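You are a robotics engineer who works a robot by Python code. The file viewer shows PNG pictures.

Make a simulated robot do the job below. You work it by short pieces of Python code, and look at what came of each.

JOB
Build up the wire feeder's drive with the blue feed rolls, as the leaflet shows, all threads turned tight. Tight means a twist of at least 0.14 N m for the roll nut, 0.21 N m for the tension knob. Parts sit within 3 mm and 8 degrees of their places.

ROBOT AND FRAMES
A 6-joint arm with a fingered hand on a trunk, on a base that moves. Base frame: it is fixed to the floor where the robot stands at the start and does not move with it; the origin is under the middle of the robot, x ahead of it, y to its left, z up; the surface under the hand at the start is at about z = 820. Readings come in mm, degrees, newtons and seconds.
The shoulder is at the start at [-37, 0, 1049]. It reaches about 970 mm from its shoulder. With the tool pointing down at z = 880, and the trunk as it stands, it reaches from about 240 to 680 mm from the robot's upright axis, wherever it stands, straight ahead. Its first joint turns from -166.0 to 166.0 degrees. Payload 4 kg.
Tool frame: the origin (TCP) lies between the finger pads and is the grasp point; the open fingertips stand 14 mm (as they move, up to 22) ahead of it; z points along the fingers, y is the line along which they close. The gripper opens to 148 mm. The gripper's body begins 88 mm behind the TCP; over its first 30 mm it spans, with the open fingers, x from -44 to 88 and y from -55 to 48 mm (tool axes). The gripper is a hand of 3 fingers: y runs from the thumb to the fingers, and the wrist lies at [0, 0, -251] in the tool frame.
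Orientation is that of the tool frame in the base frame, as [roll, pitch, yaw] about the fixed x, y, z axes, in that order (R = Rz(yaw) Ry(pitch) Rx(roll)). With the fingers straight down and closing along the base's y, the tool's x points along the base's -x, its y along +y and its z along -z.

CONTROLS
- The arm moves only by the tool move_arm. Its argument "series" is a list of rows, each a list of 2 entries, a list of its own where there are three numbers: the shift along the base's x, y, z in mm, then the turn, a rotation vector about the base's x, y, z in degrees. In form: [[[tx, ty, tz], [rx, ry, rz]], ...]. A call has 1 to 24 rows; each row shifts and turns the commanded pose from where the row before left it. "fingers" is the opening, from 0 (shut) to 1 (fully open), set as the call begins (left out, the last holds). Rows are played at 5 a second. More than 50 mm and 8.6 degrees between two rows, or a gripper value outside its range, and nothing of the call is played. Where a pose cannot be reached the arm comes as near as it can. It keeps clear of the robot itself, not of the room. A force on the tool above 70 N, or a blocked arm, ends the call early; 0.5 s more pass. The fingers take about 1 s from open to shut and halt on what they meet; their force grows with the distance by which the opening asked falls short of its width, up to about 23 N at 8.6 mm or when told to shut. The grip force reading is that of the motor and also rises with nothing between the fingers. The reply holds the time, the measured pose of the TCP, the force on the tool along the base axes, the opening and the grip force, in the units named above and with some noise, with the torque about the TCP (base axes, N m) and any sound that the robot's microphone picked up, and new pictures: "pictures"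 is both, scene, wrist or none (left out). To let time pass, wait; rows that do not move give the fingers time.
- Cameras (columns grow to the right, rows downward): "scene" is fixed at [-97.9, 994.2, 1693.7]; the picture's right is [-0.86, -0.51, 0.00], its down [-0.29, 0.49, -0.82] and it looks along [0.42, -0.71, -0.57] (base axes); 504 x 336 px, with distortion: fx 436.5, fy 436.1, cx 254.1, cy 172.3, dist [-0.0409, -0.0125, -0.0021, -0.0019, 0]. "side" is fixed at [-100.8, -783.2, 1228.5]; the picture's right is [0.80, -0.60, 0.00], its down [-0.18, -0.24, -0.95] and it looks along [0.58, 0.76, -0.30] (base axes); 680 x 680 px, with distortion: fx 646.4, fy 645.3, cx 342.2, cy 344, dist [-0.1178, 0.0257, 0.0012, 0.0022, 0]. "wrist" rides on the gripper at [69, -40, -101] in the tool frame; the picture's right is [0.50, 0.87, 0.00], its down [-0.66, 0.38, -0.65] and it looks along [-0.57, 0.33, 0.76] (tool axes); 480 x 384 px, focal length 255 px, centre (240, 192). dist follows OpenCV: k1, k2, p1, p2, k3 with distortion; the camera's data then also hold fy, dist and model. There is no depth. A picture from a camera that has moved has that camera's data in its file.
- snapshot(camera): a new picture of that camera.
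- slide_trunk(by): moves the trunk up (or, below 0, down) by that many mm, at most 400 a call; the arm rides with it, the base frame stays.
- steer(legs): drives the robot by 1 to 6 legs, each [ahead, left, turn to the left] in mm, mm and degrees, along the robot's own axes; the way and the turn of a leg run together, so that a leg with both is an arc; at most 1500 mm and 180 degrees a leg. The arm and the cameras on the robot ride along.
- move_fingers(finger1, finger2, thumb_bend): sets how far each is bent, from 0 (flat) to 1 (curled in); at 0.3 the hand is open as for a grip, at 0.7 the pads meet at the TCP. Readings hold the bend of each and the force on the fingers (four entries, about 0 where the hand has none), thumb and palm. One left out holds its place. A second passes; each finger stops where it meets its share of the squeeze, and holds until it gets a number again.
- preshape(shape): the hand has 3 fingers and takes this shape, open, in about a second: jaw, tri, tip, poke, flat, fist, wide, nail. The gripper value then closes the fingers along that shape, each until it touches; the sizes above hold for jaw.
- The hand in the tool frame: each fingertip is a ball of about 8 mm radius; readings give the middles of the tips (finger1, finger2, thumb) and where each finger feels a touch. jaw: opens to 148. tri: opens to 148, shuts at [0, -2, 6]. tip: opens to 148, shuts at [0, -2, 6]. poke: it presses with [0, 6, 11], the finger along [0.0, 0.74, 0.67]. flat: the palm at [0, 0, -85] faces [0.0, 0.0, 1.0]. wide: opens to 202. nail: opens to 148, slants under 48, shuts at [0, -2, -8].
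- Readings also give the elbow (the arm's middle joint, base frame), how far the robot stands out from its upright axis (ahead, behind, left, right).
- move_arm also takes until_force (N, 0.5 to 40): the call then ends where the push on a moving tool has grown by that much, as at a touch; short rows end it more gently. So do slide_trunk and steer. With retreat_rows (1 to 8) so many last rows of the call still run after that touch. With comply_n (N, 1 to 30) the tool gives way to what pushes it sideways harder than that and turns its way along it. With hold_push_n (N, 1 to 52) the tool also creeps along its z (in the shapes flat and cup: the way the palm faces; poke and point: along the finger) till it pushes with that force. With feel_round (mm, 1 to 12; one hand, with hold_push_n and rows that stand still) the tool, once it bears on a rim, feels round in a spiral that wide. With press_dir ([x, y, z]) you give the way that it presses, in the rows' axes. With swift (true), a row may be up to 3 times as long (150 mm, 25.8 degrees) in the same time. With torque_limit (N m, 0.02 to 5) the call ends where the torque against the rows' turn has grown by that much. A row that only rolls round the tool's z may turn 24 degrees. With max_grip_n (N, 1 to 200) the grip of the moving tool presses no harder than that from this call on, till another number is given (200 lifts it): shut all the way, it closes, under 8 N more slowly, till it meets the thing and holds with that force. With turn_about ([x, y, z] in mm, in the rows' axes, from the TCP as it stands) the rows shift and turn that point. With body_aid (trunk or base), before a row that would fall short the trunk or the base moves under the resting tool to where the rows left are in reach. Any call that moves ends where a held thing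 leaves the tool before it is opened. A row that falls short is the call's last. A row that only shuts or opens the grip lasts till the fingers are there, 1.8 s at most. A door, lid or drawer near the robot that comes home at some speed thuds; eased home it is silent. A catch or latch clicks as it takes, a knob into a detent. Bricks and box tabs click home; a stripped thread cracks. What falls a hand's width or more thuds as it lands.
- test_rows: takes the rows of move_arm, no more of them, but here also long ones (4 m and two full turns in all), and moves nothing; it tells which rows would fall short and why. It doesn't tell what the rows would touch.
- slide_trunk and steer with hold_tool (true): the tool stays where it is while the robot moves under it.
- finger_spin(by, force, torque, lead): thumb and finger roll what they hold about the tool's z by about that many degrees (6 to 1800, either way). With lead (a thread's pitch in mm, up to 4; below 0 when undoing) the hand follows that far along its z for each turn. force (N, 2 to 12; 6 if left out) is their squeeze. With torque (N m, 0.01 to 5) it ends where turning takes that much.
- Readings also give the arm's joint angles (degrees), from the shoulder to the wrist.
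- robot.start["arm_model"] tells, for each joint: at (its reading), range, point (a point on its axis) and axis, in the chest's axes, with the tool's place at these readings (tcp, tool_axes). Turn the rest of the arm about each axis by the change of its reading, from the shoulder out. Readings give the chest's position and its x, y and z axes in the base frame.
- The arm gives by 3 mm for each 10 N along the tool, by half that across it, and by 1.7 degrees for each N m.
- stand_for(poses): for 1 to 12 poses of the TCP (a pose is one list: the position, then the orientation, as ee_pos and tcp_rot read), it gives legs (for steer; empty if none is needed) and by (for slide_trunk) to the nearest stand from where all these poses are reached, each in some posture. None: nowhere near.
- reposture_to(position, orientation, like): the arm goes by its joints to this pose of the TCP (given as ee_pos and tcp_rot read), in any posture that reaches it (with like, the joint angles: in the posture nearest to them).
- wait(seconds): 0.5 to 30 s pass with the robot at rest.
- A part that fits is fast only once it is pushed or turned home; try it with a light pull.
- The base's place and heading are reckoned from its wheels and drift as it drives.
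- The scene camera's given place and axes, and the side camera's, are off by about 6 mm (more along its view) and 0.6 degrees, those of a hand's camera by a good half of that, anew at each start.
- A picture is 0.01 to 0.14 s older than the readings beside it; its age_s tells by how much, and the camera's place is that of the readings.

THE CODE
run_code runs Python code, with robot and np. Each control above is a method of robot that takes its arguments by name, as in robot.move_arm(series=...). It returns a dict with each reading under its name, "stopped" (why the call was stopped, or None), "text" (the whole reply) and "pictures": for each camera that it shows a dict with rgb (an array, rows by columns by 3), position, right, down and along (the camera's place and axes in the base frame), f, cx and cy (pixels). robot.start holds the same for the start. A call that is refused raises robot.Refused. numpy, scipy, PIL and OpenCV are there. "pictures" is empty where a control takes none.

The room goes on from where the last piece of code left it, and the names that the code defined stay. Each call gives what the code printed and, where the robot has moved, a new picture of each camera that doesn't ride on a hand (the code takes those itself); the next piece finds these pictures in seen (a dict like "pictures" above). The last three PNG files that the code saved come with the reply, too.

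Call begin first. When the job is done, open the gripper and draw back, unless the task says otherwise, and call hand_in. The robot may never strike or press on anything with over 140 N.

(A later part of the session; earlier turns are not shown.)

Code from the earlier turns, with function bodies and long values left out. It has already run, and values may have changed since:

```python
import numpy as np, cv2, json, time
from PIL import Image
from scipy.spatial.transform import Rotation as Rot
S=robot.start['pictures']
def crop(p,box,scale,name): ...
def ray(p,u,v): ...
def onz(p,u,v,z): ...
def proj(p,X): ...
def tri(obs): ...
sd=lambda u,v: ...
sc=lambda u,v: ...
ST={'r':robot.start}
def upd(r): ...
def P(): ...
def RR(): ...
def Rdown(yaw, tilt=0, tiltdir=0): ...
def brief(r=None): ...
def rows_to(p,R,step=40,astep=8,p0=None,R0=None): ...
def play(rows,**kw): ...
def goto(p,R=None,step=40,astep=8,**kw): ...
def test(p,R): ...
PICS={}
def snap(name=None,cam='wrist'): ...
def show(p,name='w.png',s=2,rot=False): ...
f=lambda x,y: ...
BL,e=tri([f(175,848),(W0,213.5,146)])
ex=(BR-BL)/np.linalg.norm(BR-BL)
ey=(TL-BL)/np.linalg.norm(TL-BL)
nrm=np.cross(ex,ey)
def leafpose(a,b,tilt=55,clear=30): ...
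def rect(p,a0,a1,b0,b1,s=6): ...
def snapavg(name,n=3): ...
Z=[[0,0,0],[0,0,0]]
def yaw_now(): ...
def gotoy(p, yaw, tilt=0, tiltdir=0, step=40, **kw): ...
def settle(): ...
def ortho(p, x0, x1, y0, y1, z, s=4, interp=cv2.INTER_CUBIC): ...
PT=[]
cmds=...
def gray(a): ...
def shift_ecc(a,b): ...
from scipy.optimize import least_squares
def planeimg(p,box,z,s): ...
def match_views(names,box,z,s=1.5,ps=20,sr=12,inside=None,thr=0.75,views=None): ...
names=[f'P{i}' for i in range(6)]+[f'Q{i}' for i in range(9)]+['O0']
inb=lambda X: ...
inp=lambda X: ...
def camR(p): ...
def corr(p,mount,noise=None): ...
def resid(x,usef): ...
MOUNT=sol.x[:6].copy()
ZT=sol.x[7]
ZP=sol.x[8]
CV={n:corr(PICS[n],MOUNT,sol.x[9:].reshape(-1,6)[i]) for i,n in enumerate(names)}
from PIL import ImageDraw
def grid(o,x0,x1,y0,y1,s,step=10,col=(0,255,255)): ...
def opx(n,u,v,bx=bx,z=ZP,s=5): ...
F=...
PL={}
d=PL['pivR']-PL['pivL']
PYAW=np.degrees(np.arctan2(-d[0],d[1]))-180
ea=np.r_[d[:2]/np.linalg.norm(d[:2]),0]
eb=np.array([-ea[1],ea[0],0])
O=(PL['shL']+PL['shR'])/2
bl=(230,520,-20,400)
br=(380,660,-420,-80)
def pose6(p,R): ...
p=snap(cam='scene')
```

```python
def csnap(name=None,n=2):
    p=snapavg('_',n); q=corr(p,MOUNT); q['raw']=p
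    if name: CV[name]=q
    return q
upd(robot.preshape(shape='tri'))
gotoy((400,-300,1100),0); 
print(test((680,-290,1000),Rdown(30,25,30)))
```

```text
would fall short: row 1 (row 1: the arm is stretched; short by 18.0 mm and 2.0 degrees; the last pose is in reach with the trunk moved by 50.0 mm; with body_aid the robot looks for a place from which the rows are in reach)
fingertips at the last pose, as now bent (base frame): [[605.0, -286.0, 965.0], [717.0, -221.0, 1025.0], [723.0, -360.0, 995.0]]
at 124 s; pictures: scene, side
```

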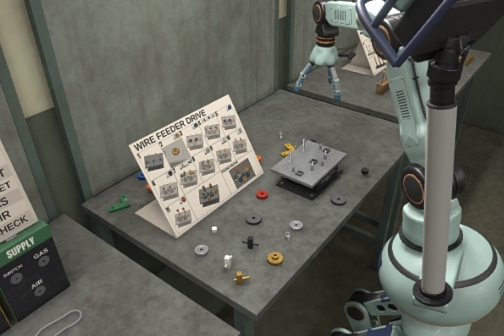

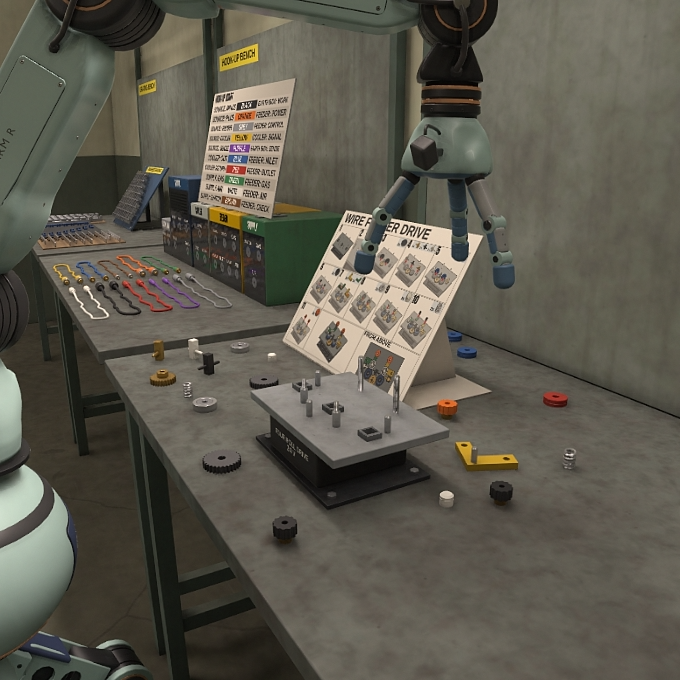

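```python
print(test((660,-300,970),Rdown(35,28,20)))
gotoy((660,-300,970),35,28,20); settle(); brief()
show(csnap('B0'),'w.png',2.5,rot=True)
```

```text
every row is in reach
fingertips at the last pose, as now bent (base frame): [[589.0, -304.0, 928.0], [691.0, -227.0, 992.0], [707.0, -368.0, 975.0]]
t=126.7 ee_pos=[659.3, -300.4, 969.8] tcp_rot=[-172.1, 27.1, -143.5] wrist_force=[-0.2, 0.0, -0.3] ft_torque=[0.06, -0.01, -0.01] gripper_width=147.8 grip_force=0.1 joint angles=[31.6, 47.0, 0.0, 46.4, 30.3, 61.9, -165.6] STOP: None
at 127 s; pictures: scene, side, w.png
```

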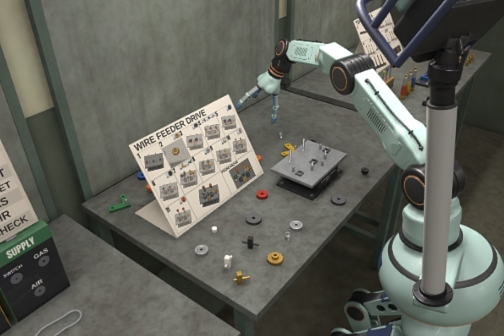

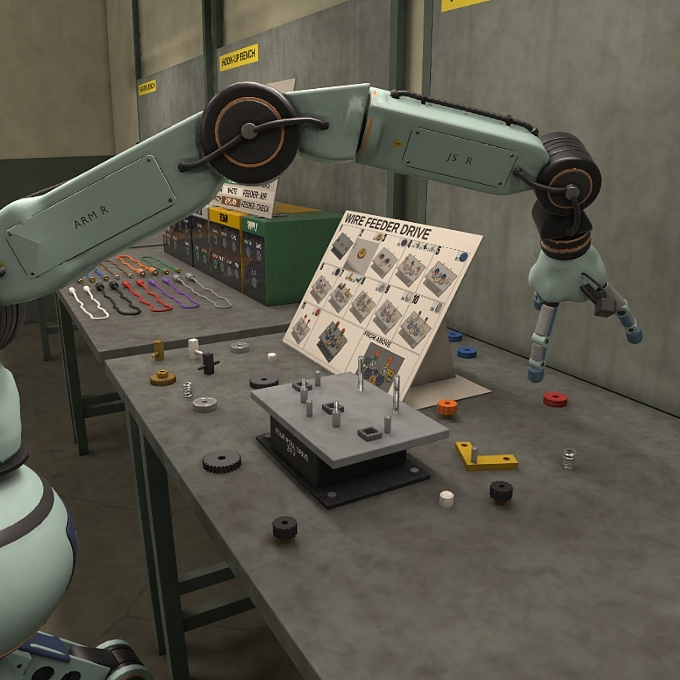

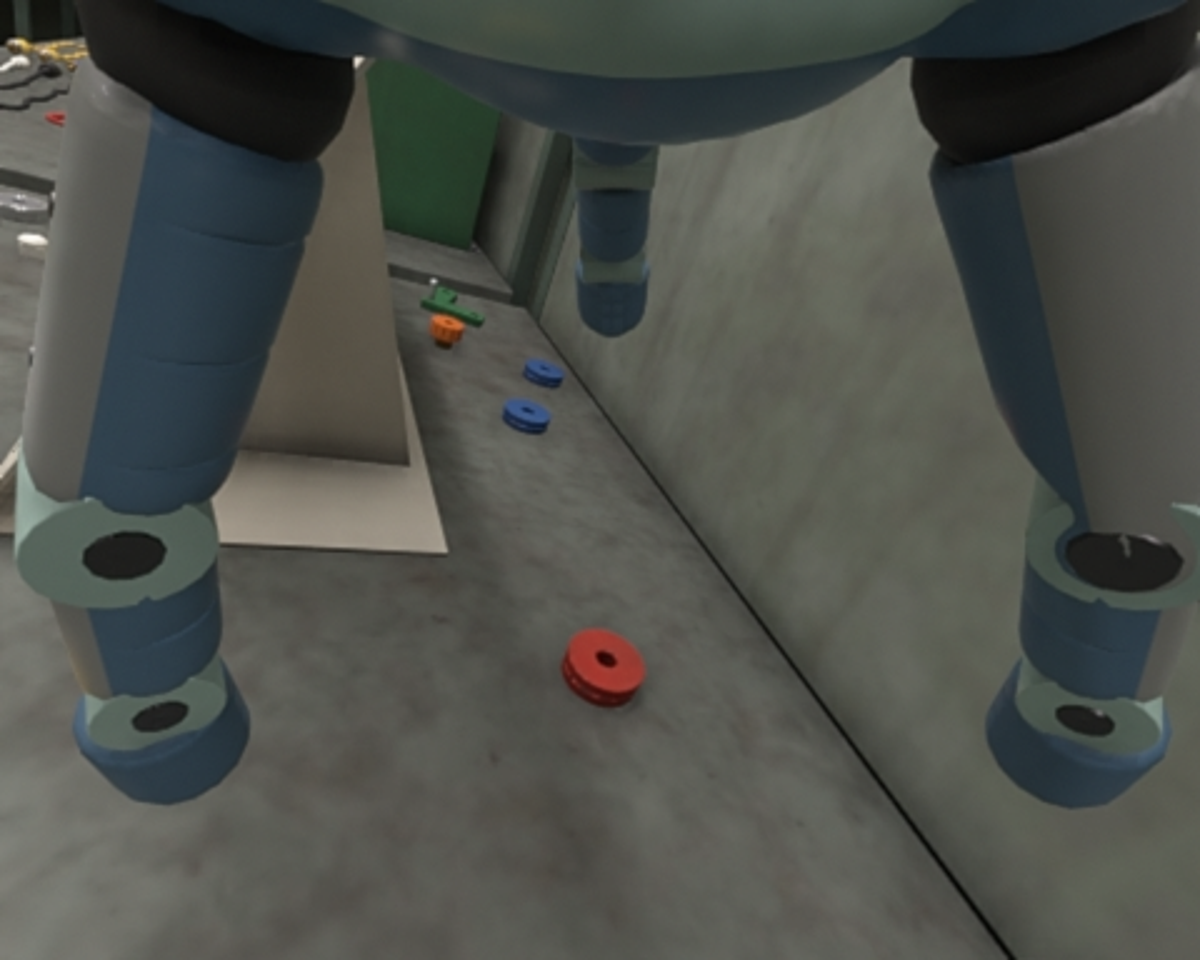

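```python
B0=CV['B0']
g=lambda x,y:(B0,480-x/2.5,384-y/2.5)
for n,a,z in [('blue1',(527,410),ZT+12),('blue2',(544,369),ZT+12),('orange',(448,321),ZT+24),('greenpin',(433,290),ZT+10),('green end',(480,317),ZT+8),('red',(605,658),ZT+12),('stand',(447,552),ZT+2),('gusset',(408,464),ZT+2),('wall1',(1012,958),ZT),('wall2',(700,545),ZT),('wall3',(527,308),ZT)]:
    print(n,onz(*g(*a),z))
# calibrate the fixed cameras with known points
def fitcam(p,pts):
    def res(x):
        q=corr(p,x); return np.r_[np.concatenate([proj(q,X)[0]-uv for X,uv in pts])/0.5,x[:3]/8,x[3:]/0.6]
    s=least_squares(res,np.zeros(6)); print(s.x,np.abs(s.fun[:-6]).max()*0.5); return corr(p,s.x)
kn={'postL':PL['postL'],'postR':PL['postR'],'c1':np.array([307.2,-42.3,ZP]),'c2':np.array([278.2,-273.7,ZP]),'c3':np.array([465,-61.8,ZP]),
 'gear2':np.array([423.3,123.7,ZT+10]),'bear1':np.array([295.3,88.8,ZT+11]),'bear2':np.array([481.3,315.5,ZT+11]),'red':onz(*g(605,658),ZT+12),'blue1':onz(*g(527,410),ZT+12)}
SIDE=fitcam(S['side'],[(kn[k],np.array(sd(*uv)[1:])) for k,uv in dict(postL=(576,417),postR=(667,463),c1=(303,505),c2=(505,683),c3=(556,457),gear2=(335,472),bear1=(187,528),bear2=(275,386),red=(1063,515)).items()])
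SCENE=fitcam(S['scene'],[(kn[k],np.array(sc(*uv)[1:])) for k,uv in dict(postL=(737,245),postR=(783,207),c1=(814,370),c2=(933,260),c3=(667,315),gear2=(608,483),bear1=(757,506),bear2=(425,593)).items()])
for n,a,z in [('green corner',(172,437),8),('green e1',(107,452),8),('green e2',(150,405),8),('orange',(245,372),24),('blue',(215,330),12),('c1',(8,437),0),('c2',(620,822),0)]: print(n,onz(SCENE,*sc(*a)[1:],ZT+z))
for n,a in dict(blue=(842,398),blue2=(808,359)).items(): print(n,onz(SIDE,*sd(*a)[1:],ZT+12))
```

```text
blue1 [824.06  27.64 826.92]
blue2 [880.28 117.83 826.92]
orange [798.84 171.39 838.92]
greenpin [825.18 304.48 824.92]
green end [861.59 247.81 822.92]
red [ 758.72 -224.43  826.92]
stand [ 711.78 -131.38  816.92]
gusset [712.35 -44.45 816.92]
wall1 [ 866.81 -389.6   814.92]
wall2 [ 896.08 -132.56  814.92]
wall3 [959.99 340.29 814.92]
[ 5.71  1.67 11.43 -0.76 -0.05 -0.28] 2.378274321759534
[ -2.91   5.84 -10.41   0.38   0.1    0.58] 0.9880639230394479
green corner [805.04 264.25 822.92]
green e1 [841.03 310.35 822.92]
green e2 [857.62 238.56 822.92]
orange [798.27 168.58 838.92]
blue [885.81 116.99 826.92]
c1 [946.55 334.64 814.92]
c2 [238.7  422.04 814.92]
blue [819.45  25.41 826.92]
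blue2 [873.65 113.72 826.92]
at 127 s; pictures: none, as the robot has not moved
```

```python
gotoy((450,-250,1080),-20); gotoy((400,-100,1120),-37)
def body(r=None):
    r=r or ST['r']
    print({k:r[k] for k in ['ee_pos','joint angles','trunk travel left (down, up)','robot x, y, heading','stands out','chest position','chest axes']},r['stopped'])
body()
TK=[]
for by in [60,57]:
    r=upd(robot.slide_trunk(by=by)); body(); TK.append((r,snap(cam='side'),snap(cam='scene')))
```

```text
{'ee_pos': [400.3, -101.9, 1119.3], 'joint angles': [15.3, 0.2, 0.0, 92.8, 2.7, 77.1, -69.1], 'trunk travel left (down, up)': [-200.0, 117.0], 'robot x, y, heading': [2.0, 2.7, -0.3], 'stands out': [492.0, 309.0, 353.0, 260.0], 'chest position': [-65.1, 0.0, 1053.1], 'chest axes': [[0.9839, 0.0, -0.179], [0.0, 1.0, 0.0], [0.179, 0.0, 0.9839]]} None
{'ee_pos': [398.2, -102.5, 1178.4], 'joint angles': [15.3, 0.7, 0.0, 94.5, 2.4, 76.6, -68.9], 'trunk travel left (down, up)': [-260.0, 57.0], 'robot x, y, heading': [2.0, 2.7, -0.3], 'stands out': [491.0, 288.0, 353.0, 260.0], 'chest position': [-59.1, -0.5, 1113.5], 'chest axes': [[0.9893, 0.0, -0.1458], [0.0, 1.0, 0.0], [0.1458, 0.0, 0.9893]]} None
{'ee_pos': [399.5, -102.0, 1234.5], 'joint angles': [15.1, 1.9, 0.0, 99.6, 1.2, 74.9, -68.5], 'trunk travel left (down, up)': [-317.0, 0.0], 'robot x, y, heading': [2.2, 2.7, -0.3], 'stands out': [491.0, 260.0, 353.0, 260.0], 'chest position': [-35.5, -0.4, 1169.0], 'chest axes': [[0.9978, 0.0, -0.0659], [0.0, 1.0, 0.0001], [0.0659, -0.0001, 0.9978]]} None
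at 133 s; pictures: scene, side
```

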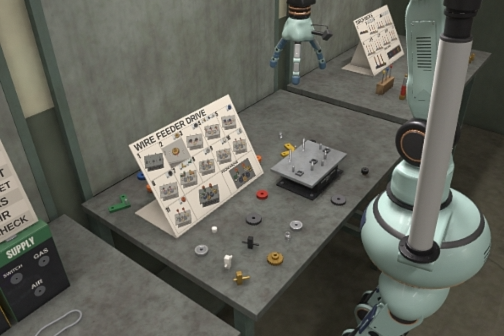

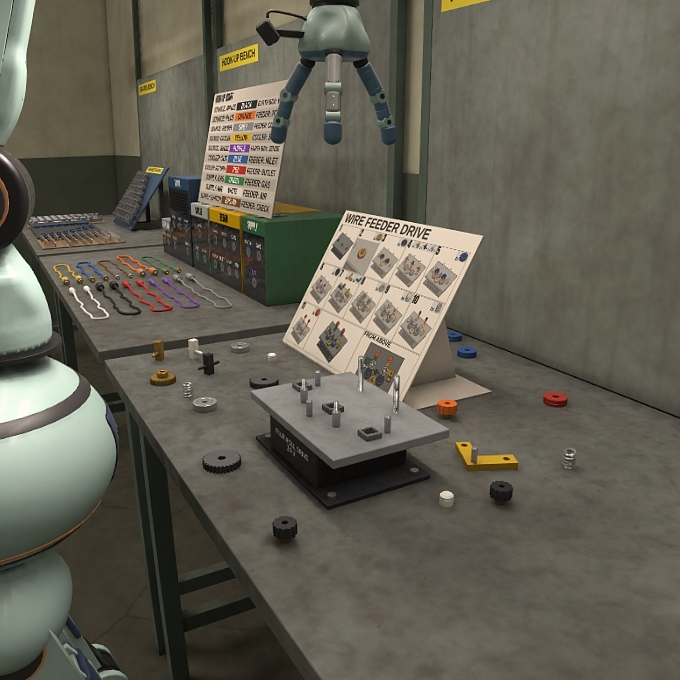

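```python
for by in [-117,-50,-50]:
    r=upd(robot.slide_trunk(by=by)); body(); TK.append((r,snap(cam='side'),snap(cam='scene')))
```

```text
{'ee_pos': [400.2, -101.9, 1121.2], 'joint angles': [15.5, 0.3, 0.0, 92.3, 3.2, 77.6, -69.2], 'trunk travel left (down, up)': [-200.0, 117.0], 'robot x, y, heading': [2.0, 2.7, -0.3], 'stands out': [493.0, 309.0, 353.0, 260.0], 'chest position': [-65.5, 0.1, 1053.4], 'chest axes': [[0.9838, 0.0, -0.1793], [0.0, 1.0, 0.0], [0.1793, 0.0, 0.9838]]} None
{'ee_pos': [398.9, -103.9, 1070.3], 'joint angles': [15.8, -0.7, 0.0, 92.8, 3.5, 77.2, -69.5], 'trunk travel left (down, up)': [-150.0, 167.0], 'robot x, y, heading': [2.0, 2.7, -0.3], 'stands out': [492.0, 316.0, 353.0, 260.0], 'chest position': [-67.1, 0.5, 1006.7], 'chest axes': [[0.9805, 0.0, -0.1964], [0.0, 1.0, 0.0], [0.1964, 0.0, 0.9805]]} None
{'ee_pos': [399.5, -103.0, 1020.3], 'joint angles': [16.4, -2.5, 0.0, 93.7, 4.0, 77.1, -70.2], 'trunk travel left (down, up)': [-100.0, 217.0], 'robot x, y, heading': [2.0, 2.7, -0.3], 'stands out': [492.0, 317.0, 353.0, 260.0], 'chest position': [-61.4, -0.2, 957.3], 'chest axes': [[0.9765, 0.0, -0.2155], [0.0, 1.0, 0.0], [0.2155, 0.0, 0.9765]]} None
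at 137 s; pictures: scene, side
```

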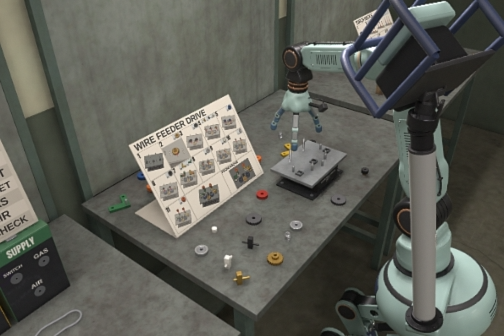

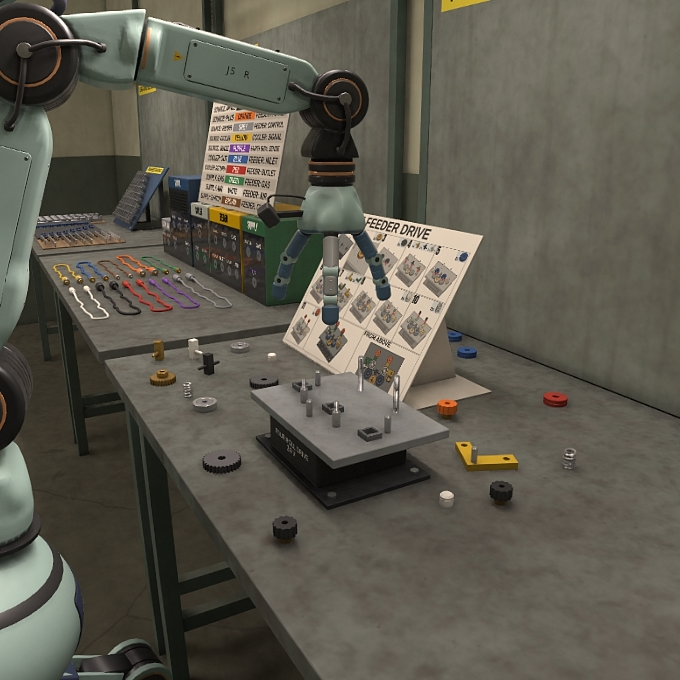

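```python
r=upd(robot.slide_trunk(by=100)); body()
gotoy((420,110,1050),-37.5)
# refine leaflet corners with the corrected camera
L0c=corr(PICS['L0'],MOUNT); W0c=corr(S['wrist'],MOUNT); R0c=corr(PICS['R0'],MOUNT)
TLc,e=tri([(W0c,151.5,291),(R0c,480-334/2,384-199/2)]);print(TLc,e)
BLc,e=tri([(W0c,214,146.5),(R0c,480-358/2,384-513/2),(L0c,480-175/2.5,384-848/2.5)]);print(BLc,e)
BRc,e=tri([(R0c,480-775/2,384-519/2),(L0c,480-1021/2.5,384-857/2.5)]);print(BRc,e)
upd(robot.move_arm(series=[Z]*2,fingers=0.03))
Rp=Rdown(-37.5,50,-7.5)
tgt=BL+ex*190+ey*80
goto(tgt+nrm*45,Rp); settle(); brief()
s0=snap(cam='side')
d=np.array([0.992,-0.124,0])*2
r=upd(robot.move_arm(series=[[d.tolist(),[0,0,0]]]*22,until_force=3)); print(r['text'])
s1=snap(cam='side')
print((P()-BL)@nrm)
```

```text
{'ee_pos': [399.7, -103.3, 1118.9], 'joint angles': [15.3, 0.1, 0.0, 92.9, 2.8, 76.9, -68.9], 'trunk travel left (down, up)': [-200.0, 117.0], 'robot x, y, heading': [2.0, 2.7, -0.3], 'stands out': [492.0, 309.0, 353.0, 260.0], 'chest position': [-67.9, 0.7, 1053.1], 'chest axes': [[0.9839, 0.0, -0.1787], [0.0, 1.0, 0.0], [0.1787, 0.0, 0.9839]]} None
[ 711.1   283.18 1086.4 ] [0.13, 0.13]
[572.29 304.78 823.4 ] [1.52, 1.44, 1.5]
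[510.76 -96.9  840.15] [0.82, 0.82]
t=146.9 ee_pos=[544.1, 109.3, 917.7] tcp_rot=[148.8, 41.4, 130.5] wrist_force=[0.4, 0.7, 0.9] ft_torque=[0.02, 0.01, 0.0] gripper_width=5.1 grip_force=0.0 joint angles=[-19.2, 18.0, 0.0, 122.6, -127.9, 28.3, 86.6] STOP: None
t: 151.6
ee_pos: [587.1, 102.6, 920.9]
tcp_rot: [148.9, 41.5, 130.4]
wrist_force: [-2.0, 0.4, 2.2]
ft_torque: [-0.03, -0.01, -0.02]
gripper_width: 4.7
grip_force: 0.1
shape: tri
bend: [0.69, 0.69, 0.68]
finger forces: [0.0, 1.5, 0.0, 0.1, 0.0, 0.0]
fingertips: [[9.0, 5.3, 6.4], [-8.1, 4.9, 5.4], [-0.3, -9.5, 6.5]]
touch: [-, [-9.5, 1.1, 15.2], -]
joint angles: [-16.7, 21.7, 0.0, 114.7, -124.8, 24.5, 81.1]
elbow: [189.7, 48.0, 1345.1]
joints allow a turn about the tool's z of: [90.0, -250.0]
trunk travel left (down, up): [-200.0, 117.0]
robot x, y, heading: [2.0, 2.7, -0.3]
stands out: [611.0, 309.0, 353.0, 260.0]
chest position: [-67.6, 0.6, 1053.1]
chest axes: [[0.9839, 0.0, -0.1789], [0.0, 1.0, 0.0001], [0.1789, -0.0001, 0.9839]]
6.792863339254157
at 152 s; pictures: scene, side
```

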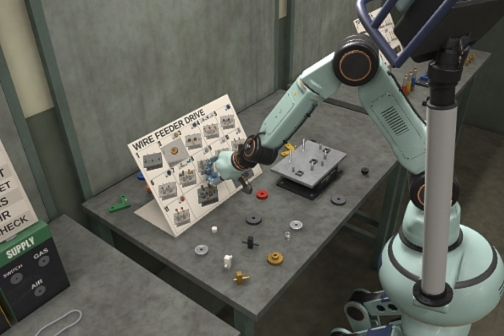

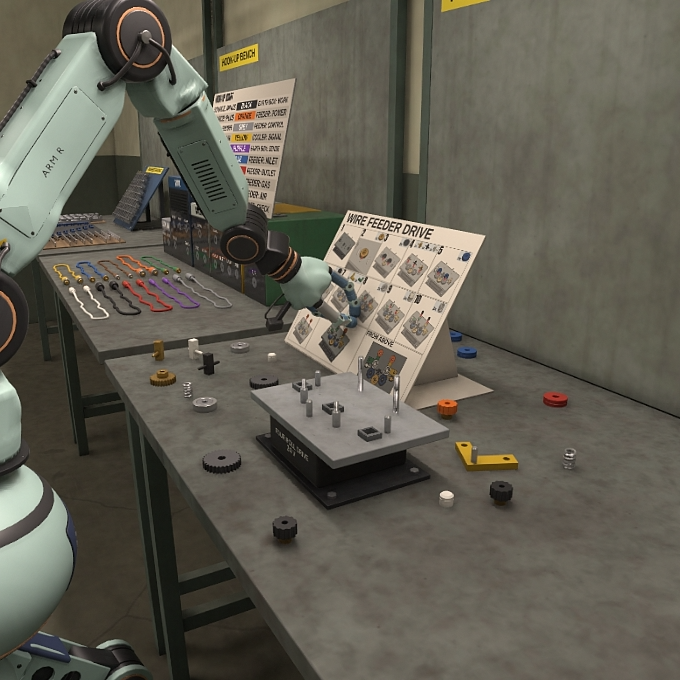

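```python
goto(P()+nrm*60+np.array([0,0,30]),Rp); gotoy((400,50,1050),-37.5); 
a=s0['rgb'][190:430,270:520];b=snap(cam='side')['rgb'][190:430,270:520]
Image.fromarray(np.hstack([a,b])).resize((1500,720),Image.BICUBIC).save('a.png')
def ba(X): return np.array([X[0]*eb[0]+X[1]*eb[1],-(X[0]*ea[0]+X[1]*ea[1]),X[2]])
def xy(b,a,z): return eb*b-ea*a+np.array([0,0,z])
for n,(u,v) in dict(backR=(822,268),frontR=(1228,452),edgeR=(1195,375),frontL=(770,940),backL=(247,612),lb_back=(192,643),lb_front=(720,1000),box=(208,857),rb_back=(862,257),rb_edge=(1195,355)).items():
    X=onz(SCENE,u/3,v/3,ZT); print(n,X,ba(X))
for n,(u,v) in dict(legR_floor=(1140,810),legL=(735,960)).items():
    print(n,ba(onz(SCENE,u/3,v/3,0)),ba(onz(SCENE,u/3,v/3,780)))
upd(robot.preshape(shape='wide'))
gotoy((330,-330,1050),-150); settle(); show(csnap('C0'),'w.png',2)
```

```text
backR [ 840.16 -787.72  814.92] [ 931.24 -677.62  814.92]
frontR [ 108.85 -531.48  814.92] [ 173.82 -513.91  814.92]
edgeR [ 202.06 -719.93  814.92] [ 289.65 -689.36  814.92]
frontL [241.96 418.71 814.92] [188.25 445.45 814.92]
backL [949.94 331.42 814.92] [901.6  446.5  814.92]
lb_back [959.48 398.03 814.92] [902.81 513.77 814.92]
lb_front [247.13 487.32 814.92] [184.89 514.17 814.92]
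box [709.28 590.61 814.92] [630.69 673.89 814.92]
rb_back [ 803.1  -861.38  814.92] [ 903.59 -755.3   814.92]
rb_edge [ 218.5  -781.69  814.92] [ 313.61 -748.62  814.92]
legR_floor [ 221.8  -656.84    0.  ] [ 16.06  99.06 780.  ]
legL [591.57   7.61   0.  ] [215.65 457.71 780.  ]
at 159 s; pictures: scene, side, a.png, w.png
```

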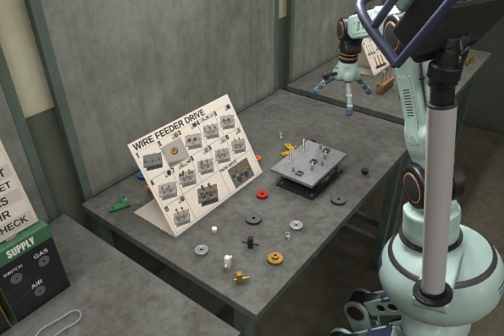

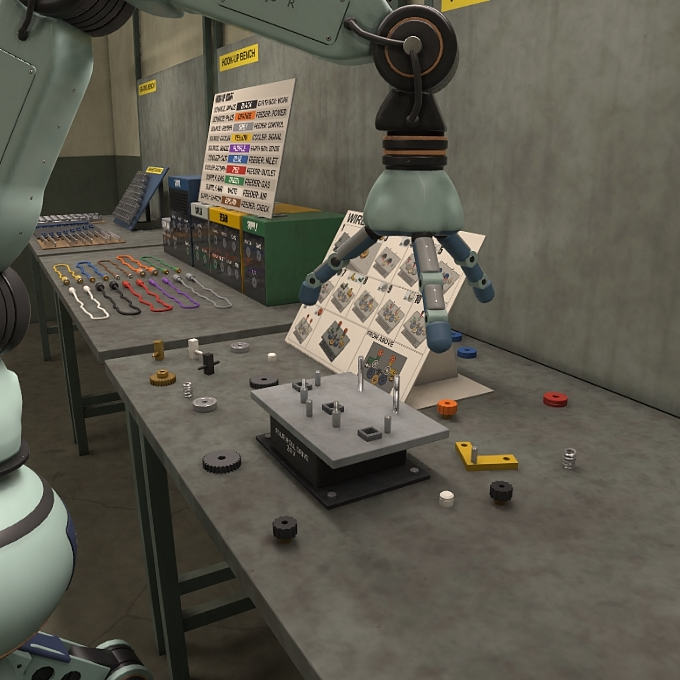

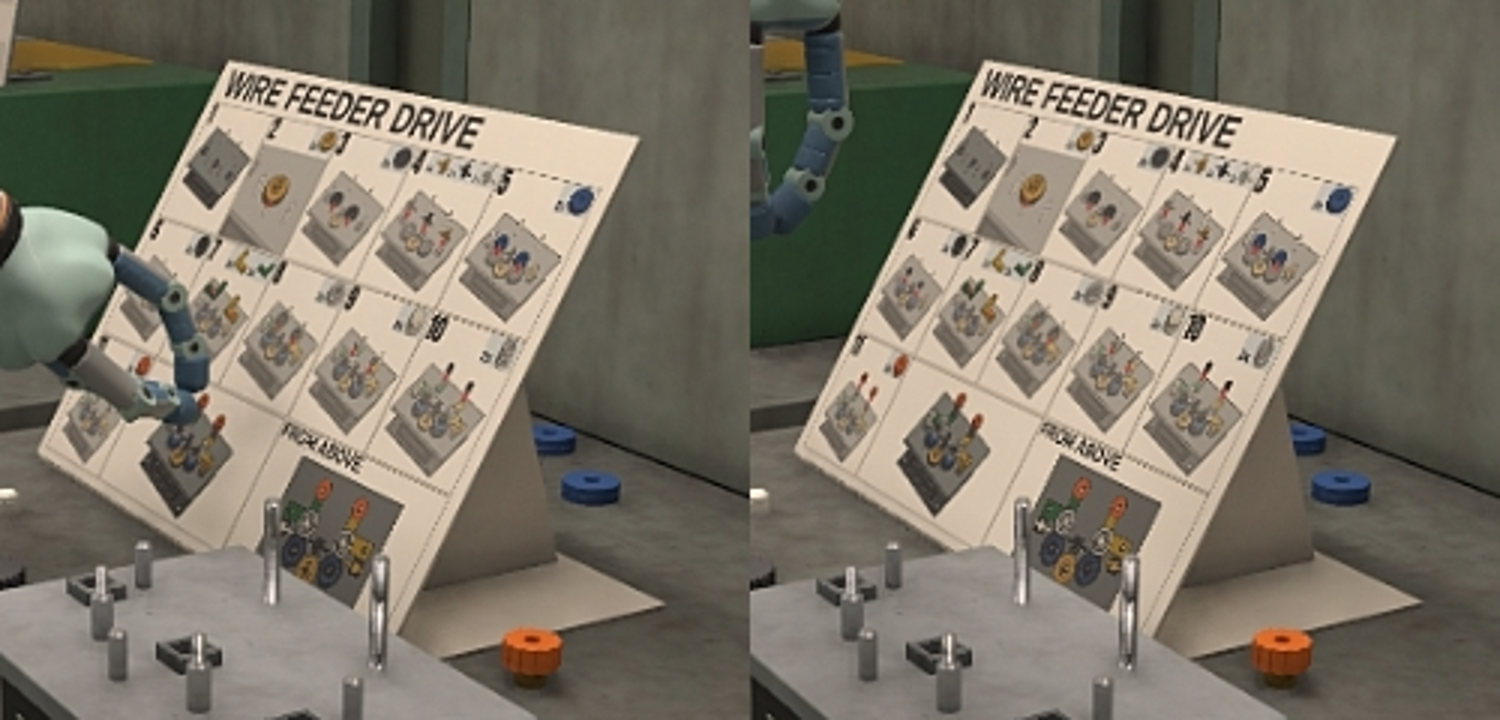

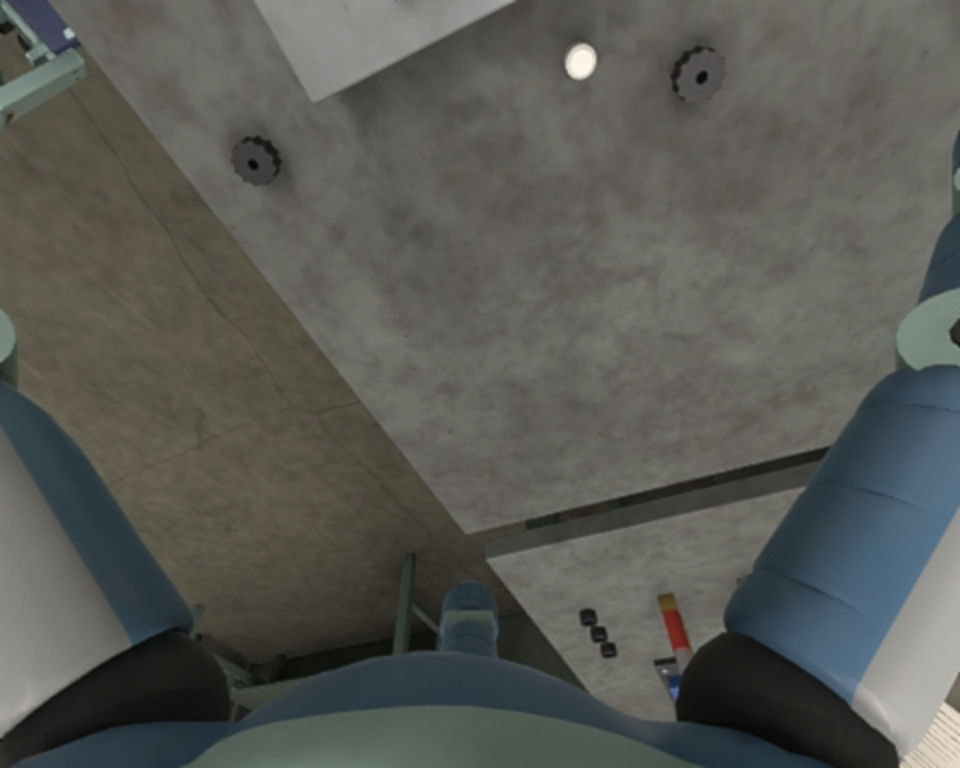

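```python
TB=(170,900,-620,440); PB=(250,500,-310,0)
def mosaic(views,box,z,s,inside=None):
    acc=None
    for p in views:
        d,m=planeimg(p,box,z,s)
        Yg,Xg=np.meshgrid(box[3]-np.arange(d.shape[1])/s,box[1]-np.arange(d.shape[0])/s)
        dist=np.sqrt((Xg-p['position'][0])**2+(Yg-p['position'][1])**2+(z-p['position'][2])**2)
        w=m*(dist<480)/dist**4*1e10
        if inside: w=w*inside(Xg,Yg,p)
        if acc is None: acc=np.zeros_like(d);ws=np.zeros_like(d)
        acc+=d*w;ws+=w
    return (acc/np.maximum(ws,1e-6)).astype('f4'),ws>0
def plate_ab(X,Y): return (X-O[0])*ea[0]+(Y-O[1])*ea[1],(X-O[0])*eb[0]+(Y-O[1])*eb[1]
for c in ['c1','c2','c3']: print(c,plate_ab(*kn[c][:2]))
def in_plate(X,Y,p=None):
    a,b=plate_ab(X,Y); return (np.abs(a)<114)&(b>-42)&(b<112)
def in_table(X,Y,p):
    b=X*eb[0]+Y*eb[1]; a=-(X*ea[0]+Y*ea[1])
    ok=(b>192)&(b<895)&(a<440)&(a>-680)
    c=p['position']; t=(ZP-ZT)/(c[2]-ZT)
    for tt in (0,t/2,t):
        pa,pb=plate_ab(X+(c[0]-X)*tt,Y+(c[1]-Y)*tt); ok&=~((np.abs(pa)<122)&(pb>-50)&(pb<120))
    return ok
def in_table_ref(X,Y,p):
    b=X*eb[0]+Y*eb[1]; a=-(X*ea[0]+Y*ea[1])
    return in_table(X,Y,p)&~((b>510)&(a>-55))
REFV=[CV[n] for n in names]
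MAP={'t':(TB,ZT,1.5,*mosaic(REFV,TB,ZT,1.5,in_table_ref)),'p':(PB,ZP,2,*mosaic(REFV,PB,ZP,2,in_plate))}
Image.fromarray(np.clip(128+MAP['t'][3]*2500,0,255).astype('u1')).save('a.png')
def localize(p,sr=4,sig=(0.6,0.12),verbose=True,thr=0.6):
    obs=[]
    for key,(box,z,s,ref,rm) in MAP.items():
        c=p['position']; 
        x0=max(box[0],np.floor(c[0]-380));x1=min(box[1],np.ceil(c[0]+380));y0=max(box[2],np.floor(c[1]-380));y1=min(box[3],np.ceil(c[1]+380))
        x1=box[1]-2*((box[1]-x1)//2); y1=box[3]-2*((box[3]-y1)//2)
        if x1-x0<60 or y1-y0<60: continue
        d,m=planeimg(p,(x0,x1,y0,y1),z,s)
        Yg,Xg=np.meshgrid(y1-np.arange(d.shape[1])/s,x1-np.arange(d.shape[0])/s)
        m&=(in_plate if key=='p' else in_table)(Xg,Yg,p)
        ov=int(round((box[1]-x1)*s));ou=int(round((box[3]-y1)*s))
        h=int((10 if key=='p' else 16)*s);r=int(sr*s)
        for v in range(h,d.shape[0]-h,h):
            for u in range(h,d.shape[1]-h,h):
                if not m[v-h:v+h,u-h:u+h].all(): continue
                V,U=v+ov,u+ou
                if V-h-r<0 or U-h-r<0 or V+h+r>ref.shape[0] or U+h+r>ref.shape[1] or not rm[V-h:V+h,U-h:U+h].all(): continue
                X=np.array([x1-v/s,y1-u/s,z])
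                if np.linalg.norm(X-c)>430: continue
                cc=cv2.matchTemplate(ref[V-h-r:V+h+r,U-h-r:U+h+r],d[v-h:v+h,u-h:u+h],cv2.TM_CCOEFF_NORMED)
                _,mx,_,(cu,cv_)=cv2.minMaxLoc(cc)
                if mx<thr or cu in(0,2*r) or cv_ in (0,2*r): continue
                du=(cc[cv_,cu-1]-cc[cv_,cu+1])/(2*(cc[cv_,cu-1]-2*mx+cc[cv_,cu+1]));dv=(cc[cv_-1,cu]-cc[cv_+1,cu])/(2*(cc[cv_-1,cu]-2*mx+cc[cv_+1,cu]))
                obs.append((proj(p,X)[0],X-np.array([cv_-r+dv,cu-r+du,0])/s))
    if len(obs)<5:
        if verbose: print('localize: few matches',len(obs))
        return dict(p,nloc=0,dloc=np.zeros(6))
    U=np.array([o[0] for o in obs]);Xs=np.array([o[1] for o in obs])
    def res(x):
        q=corr(p,np.zeros(6),x); e=proj(q,Xs)-U; res.e=e
        w=1/np.sqrt(1+(e**2).sum(1)/0.5**2)
        return np.r_[(e*np.sqrt(w)[:,None]).ravel()/0.35,x[:3]/sig[0],x[3:]/sig[1]]
    so=least_squares(res,np.zeros(6)); res(so.x)
    if verbose: print('localize n',len(obs),'corr',so.x,'med px',round(float(np.median(np.linalg.norm(res.e,axis=1))),2))
    return dict(corr(p,np.zeros(6),so.x),nloc=len(obs),dloc=so.x)
t0=time.time()
for p,c in list(zip(PT,cmds))[:7]:
    q=localize(corr(p,MOUNT)); print('   ',q['position']-c)
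print(time.time()-t0)
q=localize(CV['C0'])
# camera in tool frame
allp=[PICS[n] for n in PICS if 'tcp' in PICS[n] and PICS[n]['f']<300]
CT=np.mean([p['R'].inv().apply(p['position']-p['tcp']) for p in allp],0)
CR=Rot.from_matrix([p['R'].as_matrix().T@camR(p) for p in allp]).mean()
print(CT,CR.as_matrix(),len(allp))
```

```text
c1 (np.float64(-116.48768305026928), np.float64(-44.94820601206849))
c2 (np.float64(116.72240414312641), np.float64(-45.07162095756442))
c3 (np.float64(-116.67754191640911), np.float64(114.05196365328425))
localize n 160 corr [-0.4   0.1   0.44  0.01 -0.    0.04] med px 0.14
    [ 287.18 -188.89 1076.77]
localize n 163 corr [-0.28 -0.17 -0.88  0.11  0.06 -0.04] med px 0.17
    [ 287.19 -188.96 1075.85]
localize n 162 corr [ 0.07 -0.49  0.16 -0.08  0.02 -0.04] med px 0.14
    [ 287.14 -189.08 1075.9 ]
localize n 162 corr [-0.31 -0.45  0.11 -0.04 -0.04 -0.09] med px 0.15
    [ 287.96 -188.54 1075.85]
localize n 157 corr [ 0.01 -0.44  0.98  0.07 -0.04 -0.13] med px 0.15
    [ 287.68 -188.23 1076.01]
localize n 158 corr [ 0.03  0.01  0.55 -0.03 -0.01  0.02] med px 0.13
    [ 287.6  -188.18 1075.78]
localize n 156 corr [-0.96  0.43 -1.15  0.06  0.07 -0.07] med px 0.14
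    [ 287.71 -188.26 1075.78]
7.311999559402466
localize n 221 corr [-0.54  0.18  1.01 -0.05  0.07  0.05] med px 0.08
[ 68.78 -39.99 -99.55] [[ 0.5  -0.66 -0.57]
 [ 0.87  0.38  0.33]
 [-0.   -0.65  0.76]] 27
at 159 s; pictures: a.png
```

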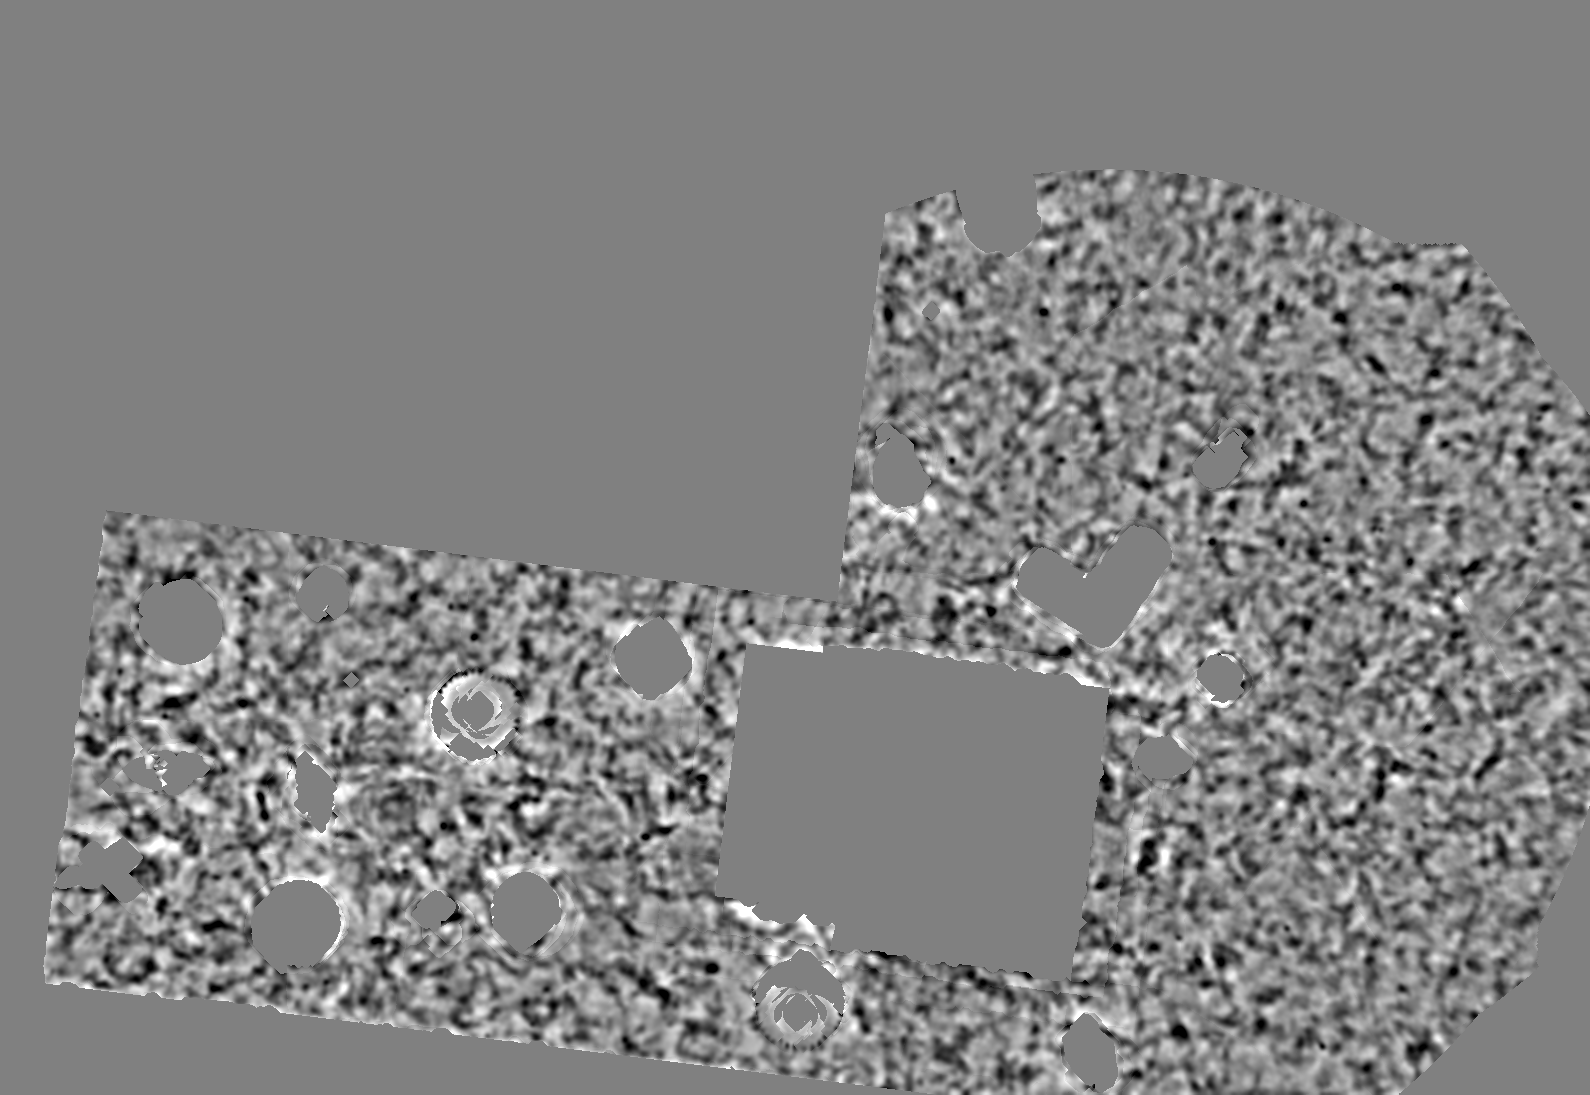

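```python
CTc=CT+CR.apply(MOUNT[:3]); CRc=CR*Rot.from_rotvec(np.radians(MOUNT[3:6]))
def tool_of(q):
    R=Rot.from_matrix(camR(q))*CRc.inv(); return q['position']-R.apply(CTc),R
TOOLCAM=dict(position=CTc,right=CRc.as_matrix()[:,0],down=CRc.as_matrix()[:,1],along=CRc.as_matrix()[:,2],f=255.3,cx=240.,cy=192.)
def look(name=None,n=2,verbose=True,**kw):
    q=localize(csnap(None,n),verbose=verbose,**kw)
    q['T'],q['TR']=tool_of(q)
    if name: CV[name]=q
    if verbose:
        z=q['TR'].apply([0,0,1]); y=q['TR'].apply([0,1,0])
        print('  tool',q['T'],'lean',np.degrees(z[:2]),'yaw',round(np.degrees(np.arctan2(-y[0],y[1])),2),' read',P())
    return q
def rel(d=(0,0,0),rv=(0,0,0),n=1,hold=0,**kw):
    d=np.array(d,float);rv=np.array(rv,float)
    return play([[(d/n).tolist(),(rv/n).tolist()]]*n+[Z]*hold,**kw)
upd(robot.preshape(shape='tri'))
gotoy((340,-400,900),-60,fingers=0.3); gotoy((340,-400,845),-60); settle()
q=look()
r=rel((0,0,-24),n=16,until_force=3); print(r['text'])
r=settle(); print(r['text']); q=look(); show(q)
```

```text
localize n 37 corr [-1.13 -0.06 -0.43 -0.01  0.   -0.  ] med px 0.19
  tool [ 339.6  -400.37  844.56] lean [ 0.05 -0.25] yaw -59.84  read [ 339.9 -398.5  844.1]
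STOPPED stopped in row 8: the force on the tool changed by as much as was asked; the commanded pose now lies on the row's line, as far along as the tool got
t: 166.5
ee_pos: [338.5, -400.3, 836.0]
tcp_rot: [-179.9, 0.3, 120.2]
wrist_force: [-0.2, -0.9, 1.3]
ft_torque: [0.05, 0.01, -0.02]
gripper_width: 44.5
grip_force: 0.0
shape: tri
bend: [0.58, 0.58, 0.58]
finger forces: [0.9, 0.0, 0.0, 0.1, 0.1, 0.0]
fingertips: [[25.2, 14.3, 6.0], [-27.0, 14.7, 6.1], [-0.2, -30.8, 6.3]]
touch: [[25.7, 14.0, 15.0], -, -]
joint angles: [47.8, 34.6, 0.0, 93.4, 10.6, 45.4, -84.9]
elbow: [173.7, -178.5, 1300.5]
joints allow a turn about the tool's z of: [250.0, -80.0]
trunk travel left (down, up): [-200.0, 117.0]
robot x, y, heading: [2.0, 2.7, -0.3]
stands out: [403.0, 309.0, 353.0, 459.0]
chest position: [-67.5, 0.7, 1053.1]
chest axes: [[0.9838, 0.0, -0.179], [0.0, 1.0, 0.0], [0.179, 0.0, 0.9838]]
stopped in row 8: the force on the tool changed by as much as was asked; the commanded pose now lies on the row's line, as far along as the tool got
t: 167.0
ee_pos: [338.5, -400.3, 836.0]
tcp_rot: [-179.8, 0.2, 120.2]
wrist_force: [0.0, -0.5, 0.9]
mean force: [-0.04, -0.11, 0.52]
ft_torque: [0.03, -0.01, 0.0]
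gripper_width: 44.5
grip_force: 0.1
shape: tri
bend: [0.58, 0.58, 0.58]
finger forces: [0.7, 0.0, 0.1, 0.1, 0.0, 0.0]
fingertips: [[25.2, 14.3, 6.0], [-27.0, 14.7, 6.1], [-0.2, -30.8, 6.3]]
touch: [[25.6, 12.8, 15.3], -, -]
joint angles: [47.8, 34.6, 0.0, 93.4, 10.6, 45.4, -84.9]
elbow: [173.7, -178.5, 1300.5]
trunk travel left (down, up): [-200.0, 117.0]
robot x, y, heading: [2.0, 2.7, -0.3]
stands out: [403.0, 309.0, 353.0, 459.0]
chest position: [-67.5, 0.7, 1053.1]
chest axes: [[0.9838, 0.0, -0.179], [0.0, 1.0, 0.0], [0.179, 0.0, 0.9838]]
localize n 22 corr [-0.36 -0.75  0.03 -0.02 -0.01 -0.03] med px 0.25
  tool [ 338.61 -400.33  835.64] lean [-0.01 -0.23] yaw -59.92  read [ 338.5 -400.3  836. ]
at 167 s; pictures: scene, side, w.png
```

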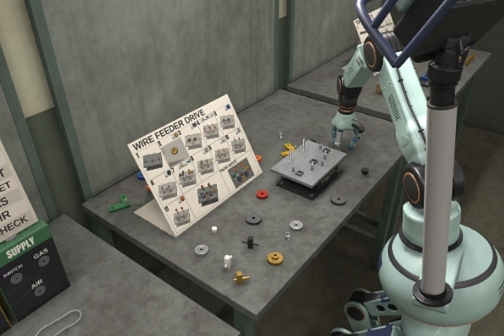

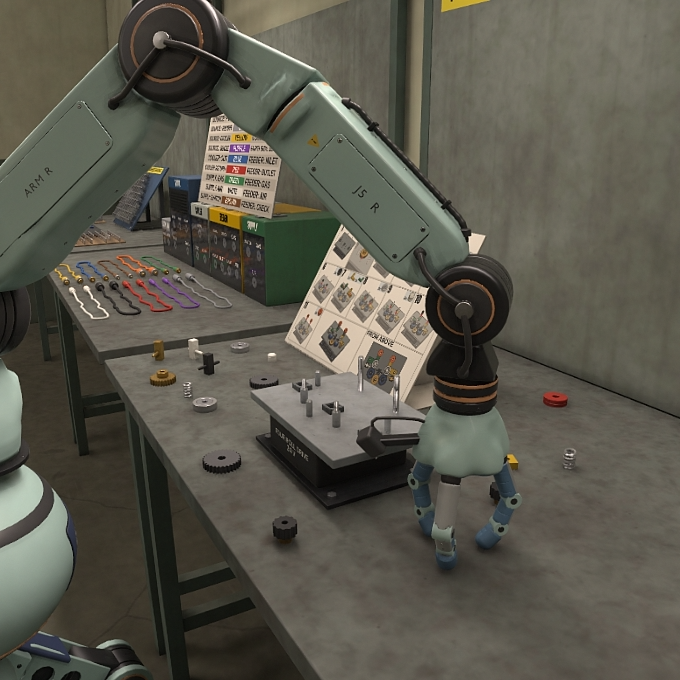

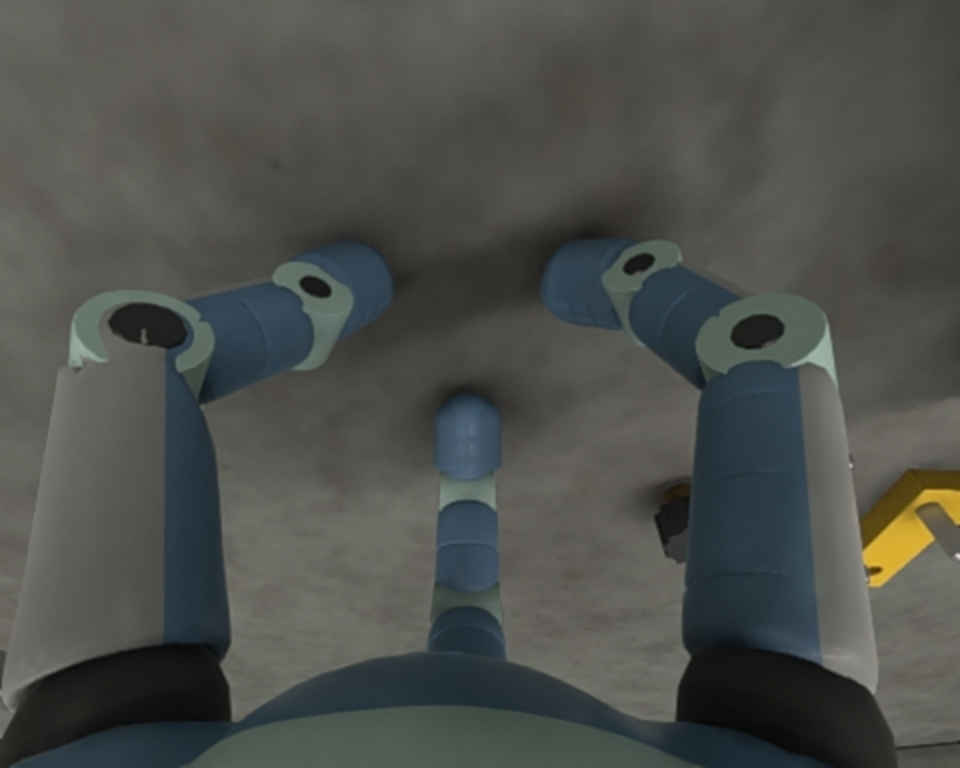

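```python
DZ=5.55
MOUNT[:3]+=CR.inv().apply([0,0,-DZ]); ZT+=DZ; ZP+=DZ; O[2]=ZP
for n in names: CV[n]['position']=CV[n]['position']+[0,0,DZ]
for k in PL: PL[k][2]+=DZ
SIDE['position']=SIDE['position']+[0,0,DZ]; SCENE['position']=SCENE['position']+[0,0,DZ]
MAP={'t':(TB,ZT)+MAP['t'][2:],'p':(PB,ZP)+MAP['p'][2:]}
CTc=CT+CR.apply(MOUNT[:3]); TOOLCAM['position']=CTc; print(CTc,MOUNT,ZT,ZP)
q=look()
def circ(c,r,n=48,R=None):
    t=np.linspace(0,2*np.pi,n+1); d=np.c_[r*np.cos(t),r*np.sin(t),0*t]
    return np.array(c,float)+(d if R is None else R.apply(d))
def draw(q,curves,name='w.png',s=4,box=(120,40,360,250),cam=None):
    im=Image.fromarray(q['rgb']).crop(box); im=im.resize((int(im.width*s),int(im.height*s)),Image.BICUBIC); d=ImageDraw.Draw(im)
    for c in curves:
        col=(255,0,255)
        if isinstance(c,tuple): c,col=c
        uv=(proj(cam or q,c)-box[:2])*s; d.line([tuple(x) for x in uv],fill=col)
    if name: im.save(name)
    return im
def ballsil(c,r):
    w=np.array(c)-CTc; w/=np.linalg.norm(w); R,_=Rot.align_vectors([w],[[0,0,1]]); return circ(c,r,R=R)
rt=30.3
draw(q,[ballsil((rt*np.cos(a),rt*np.sin(a),6),9) for a in np.radians([30,150,270])],cam=TOOLCAM)
rel((0,0,40),n=2)
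```

```text
[  69.74  -37.45 -104.94] [ 2.69  3.87 -3.79  0.02  0.29 -0.02] 820.4654802350177 890.6670387890297
localize n 22 corr [-0.25 -0.82 -0.03 -0.01 -0.01 -0.03] med px 0.3
  tool [ 338.72 -400.39  835.58] lean [-0.01 -0.23] yaw -59.92  read [ 338.5 -400.3  836. ]
at 168 s; pictures: scene, side, w.png
```

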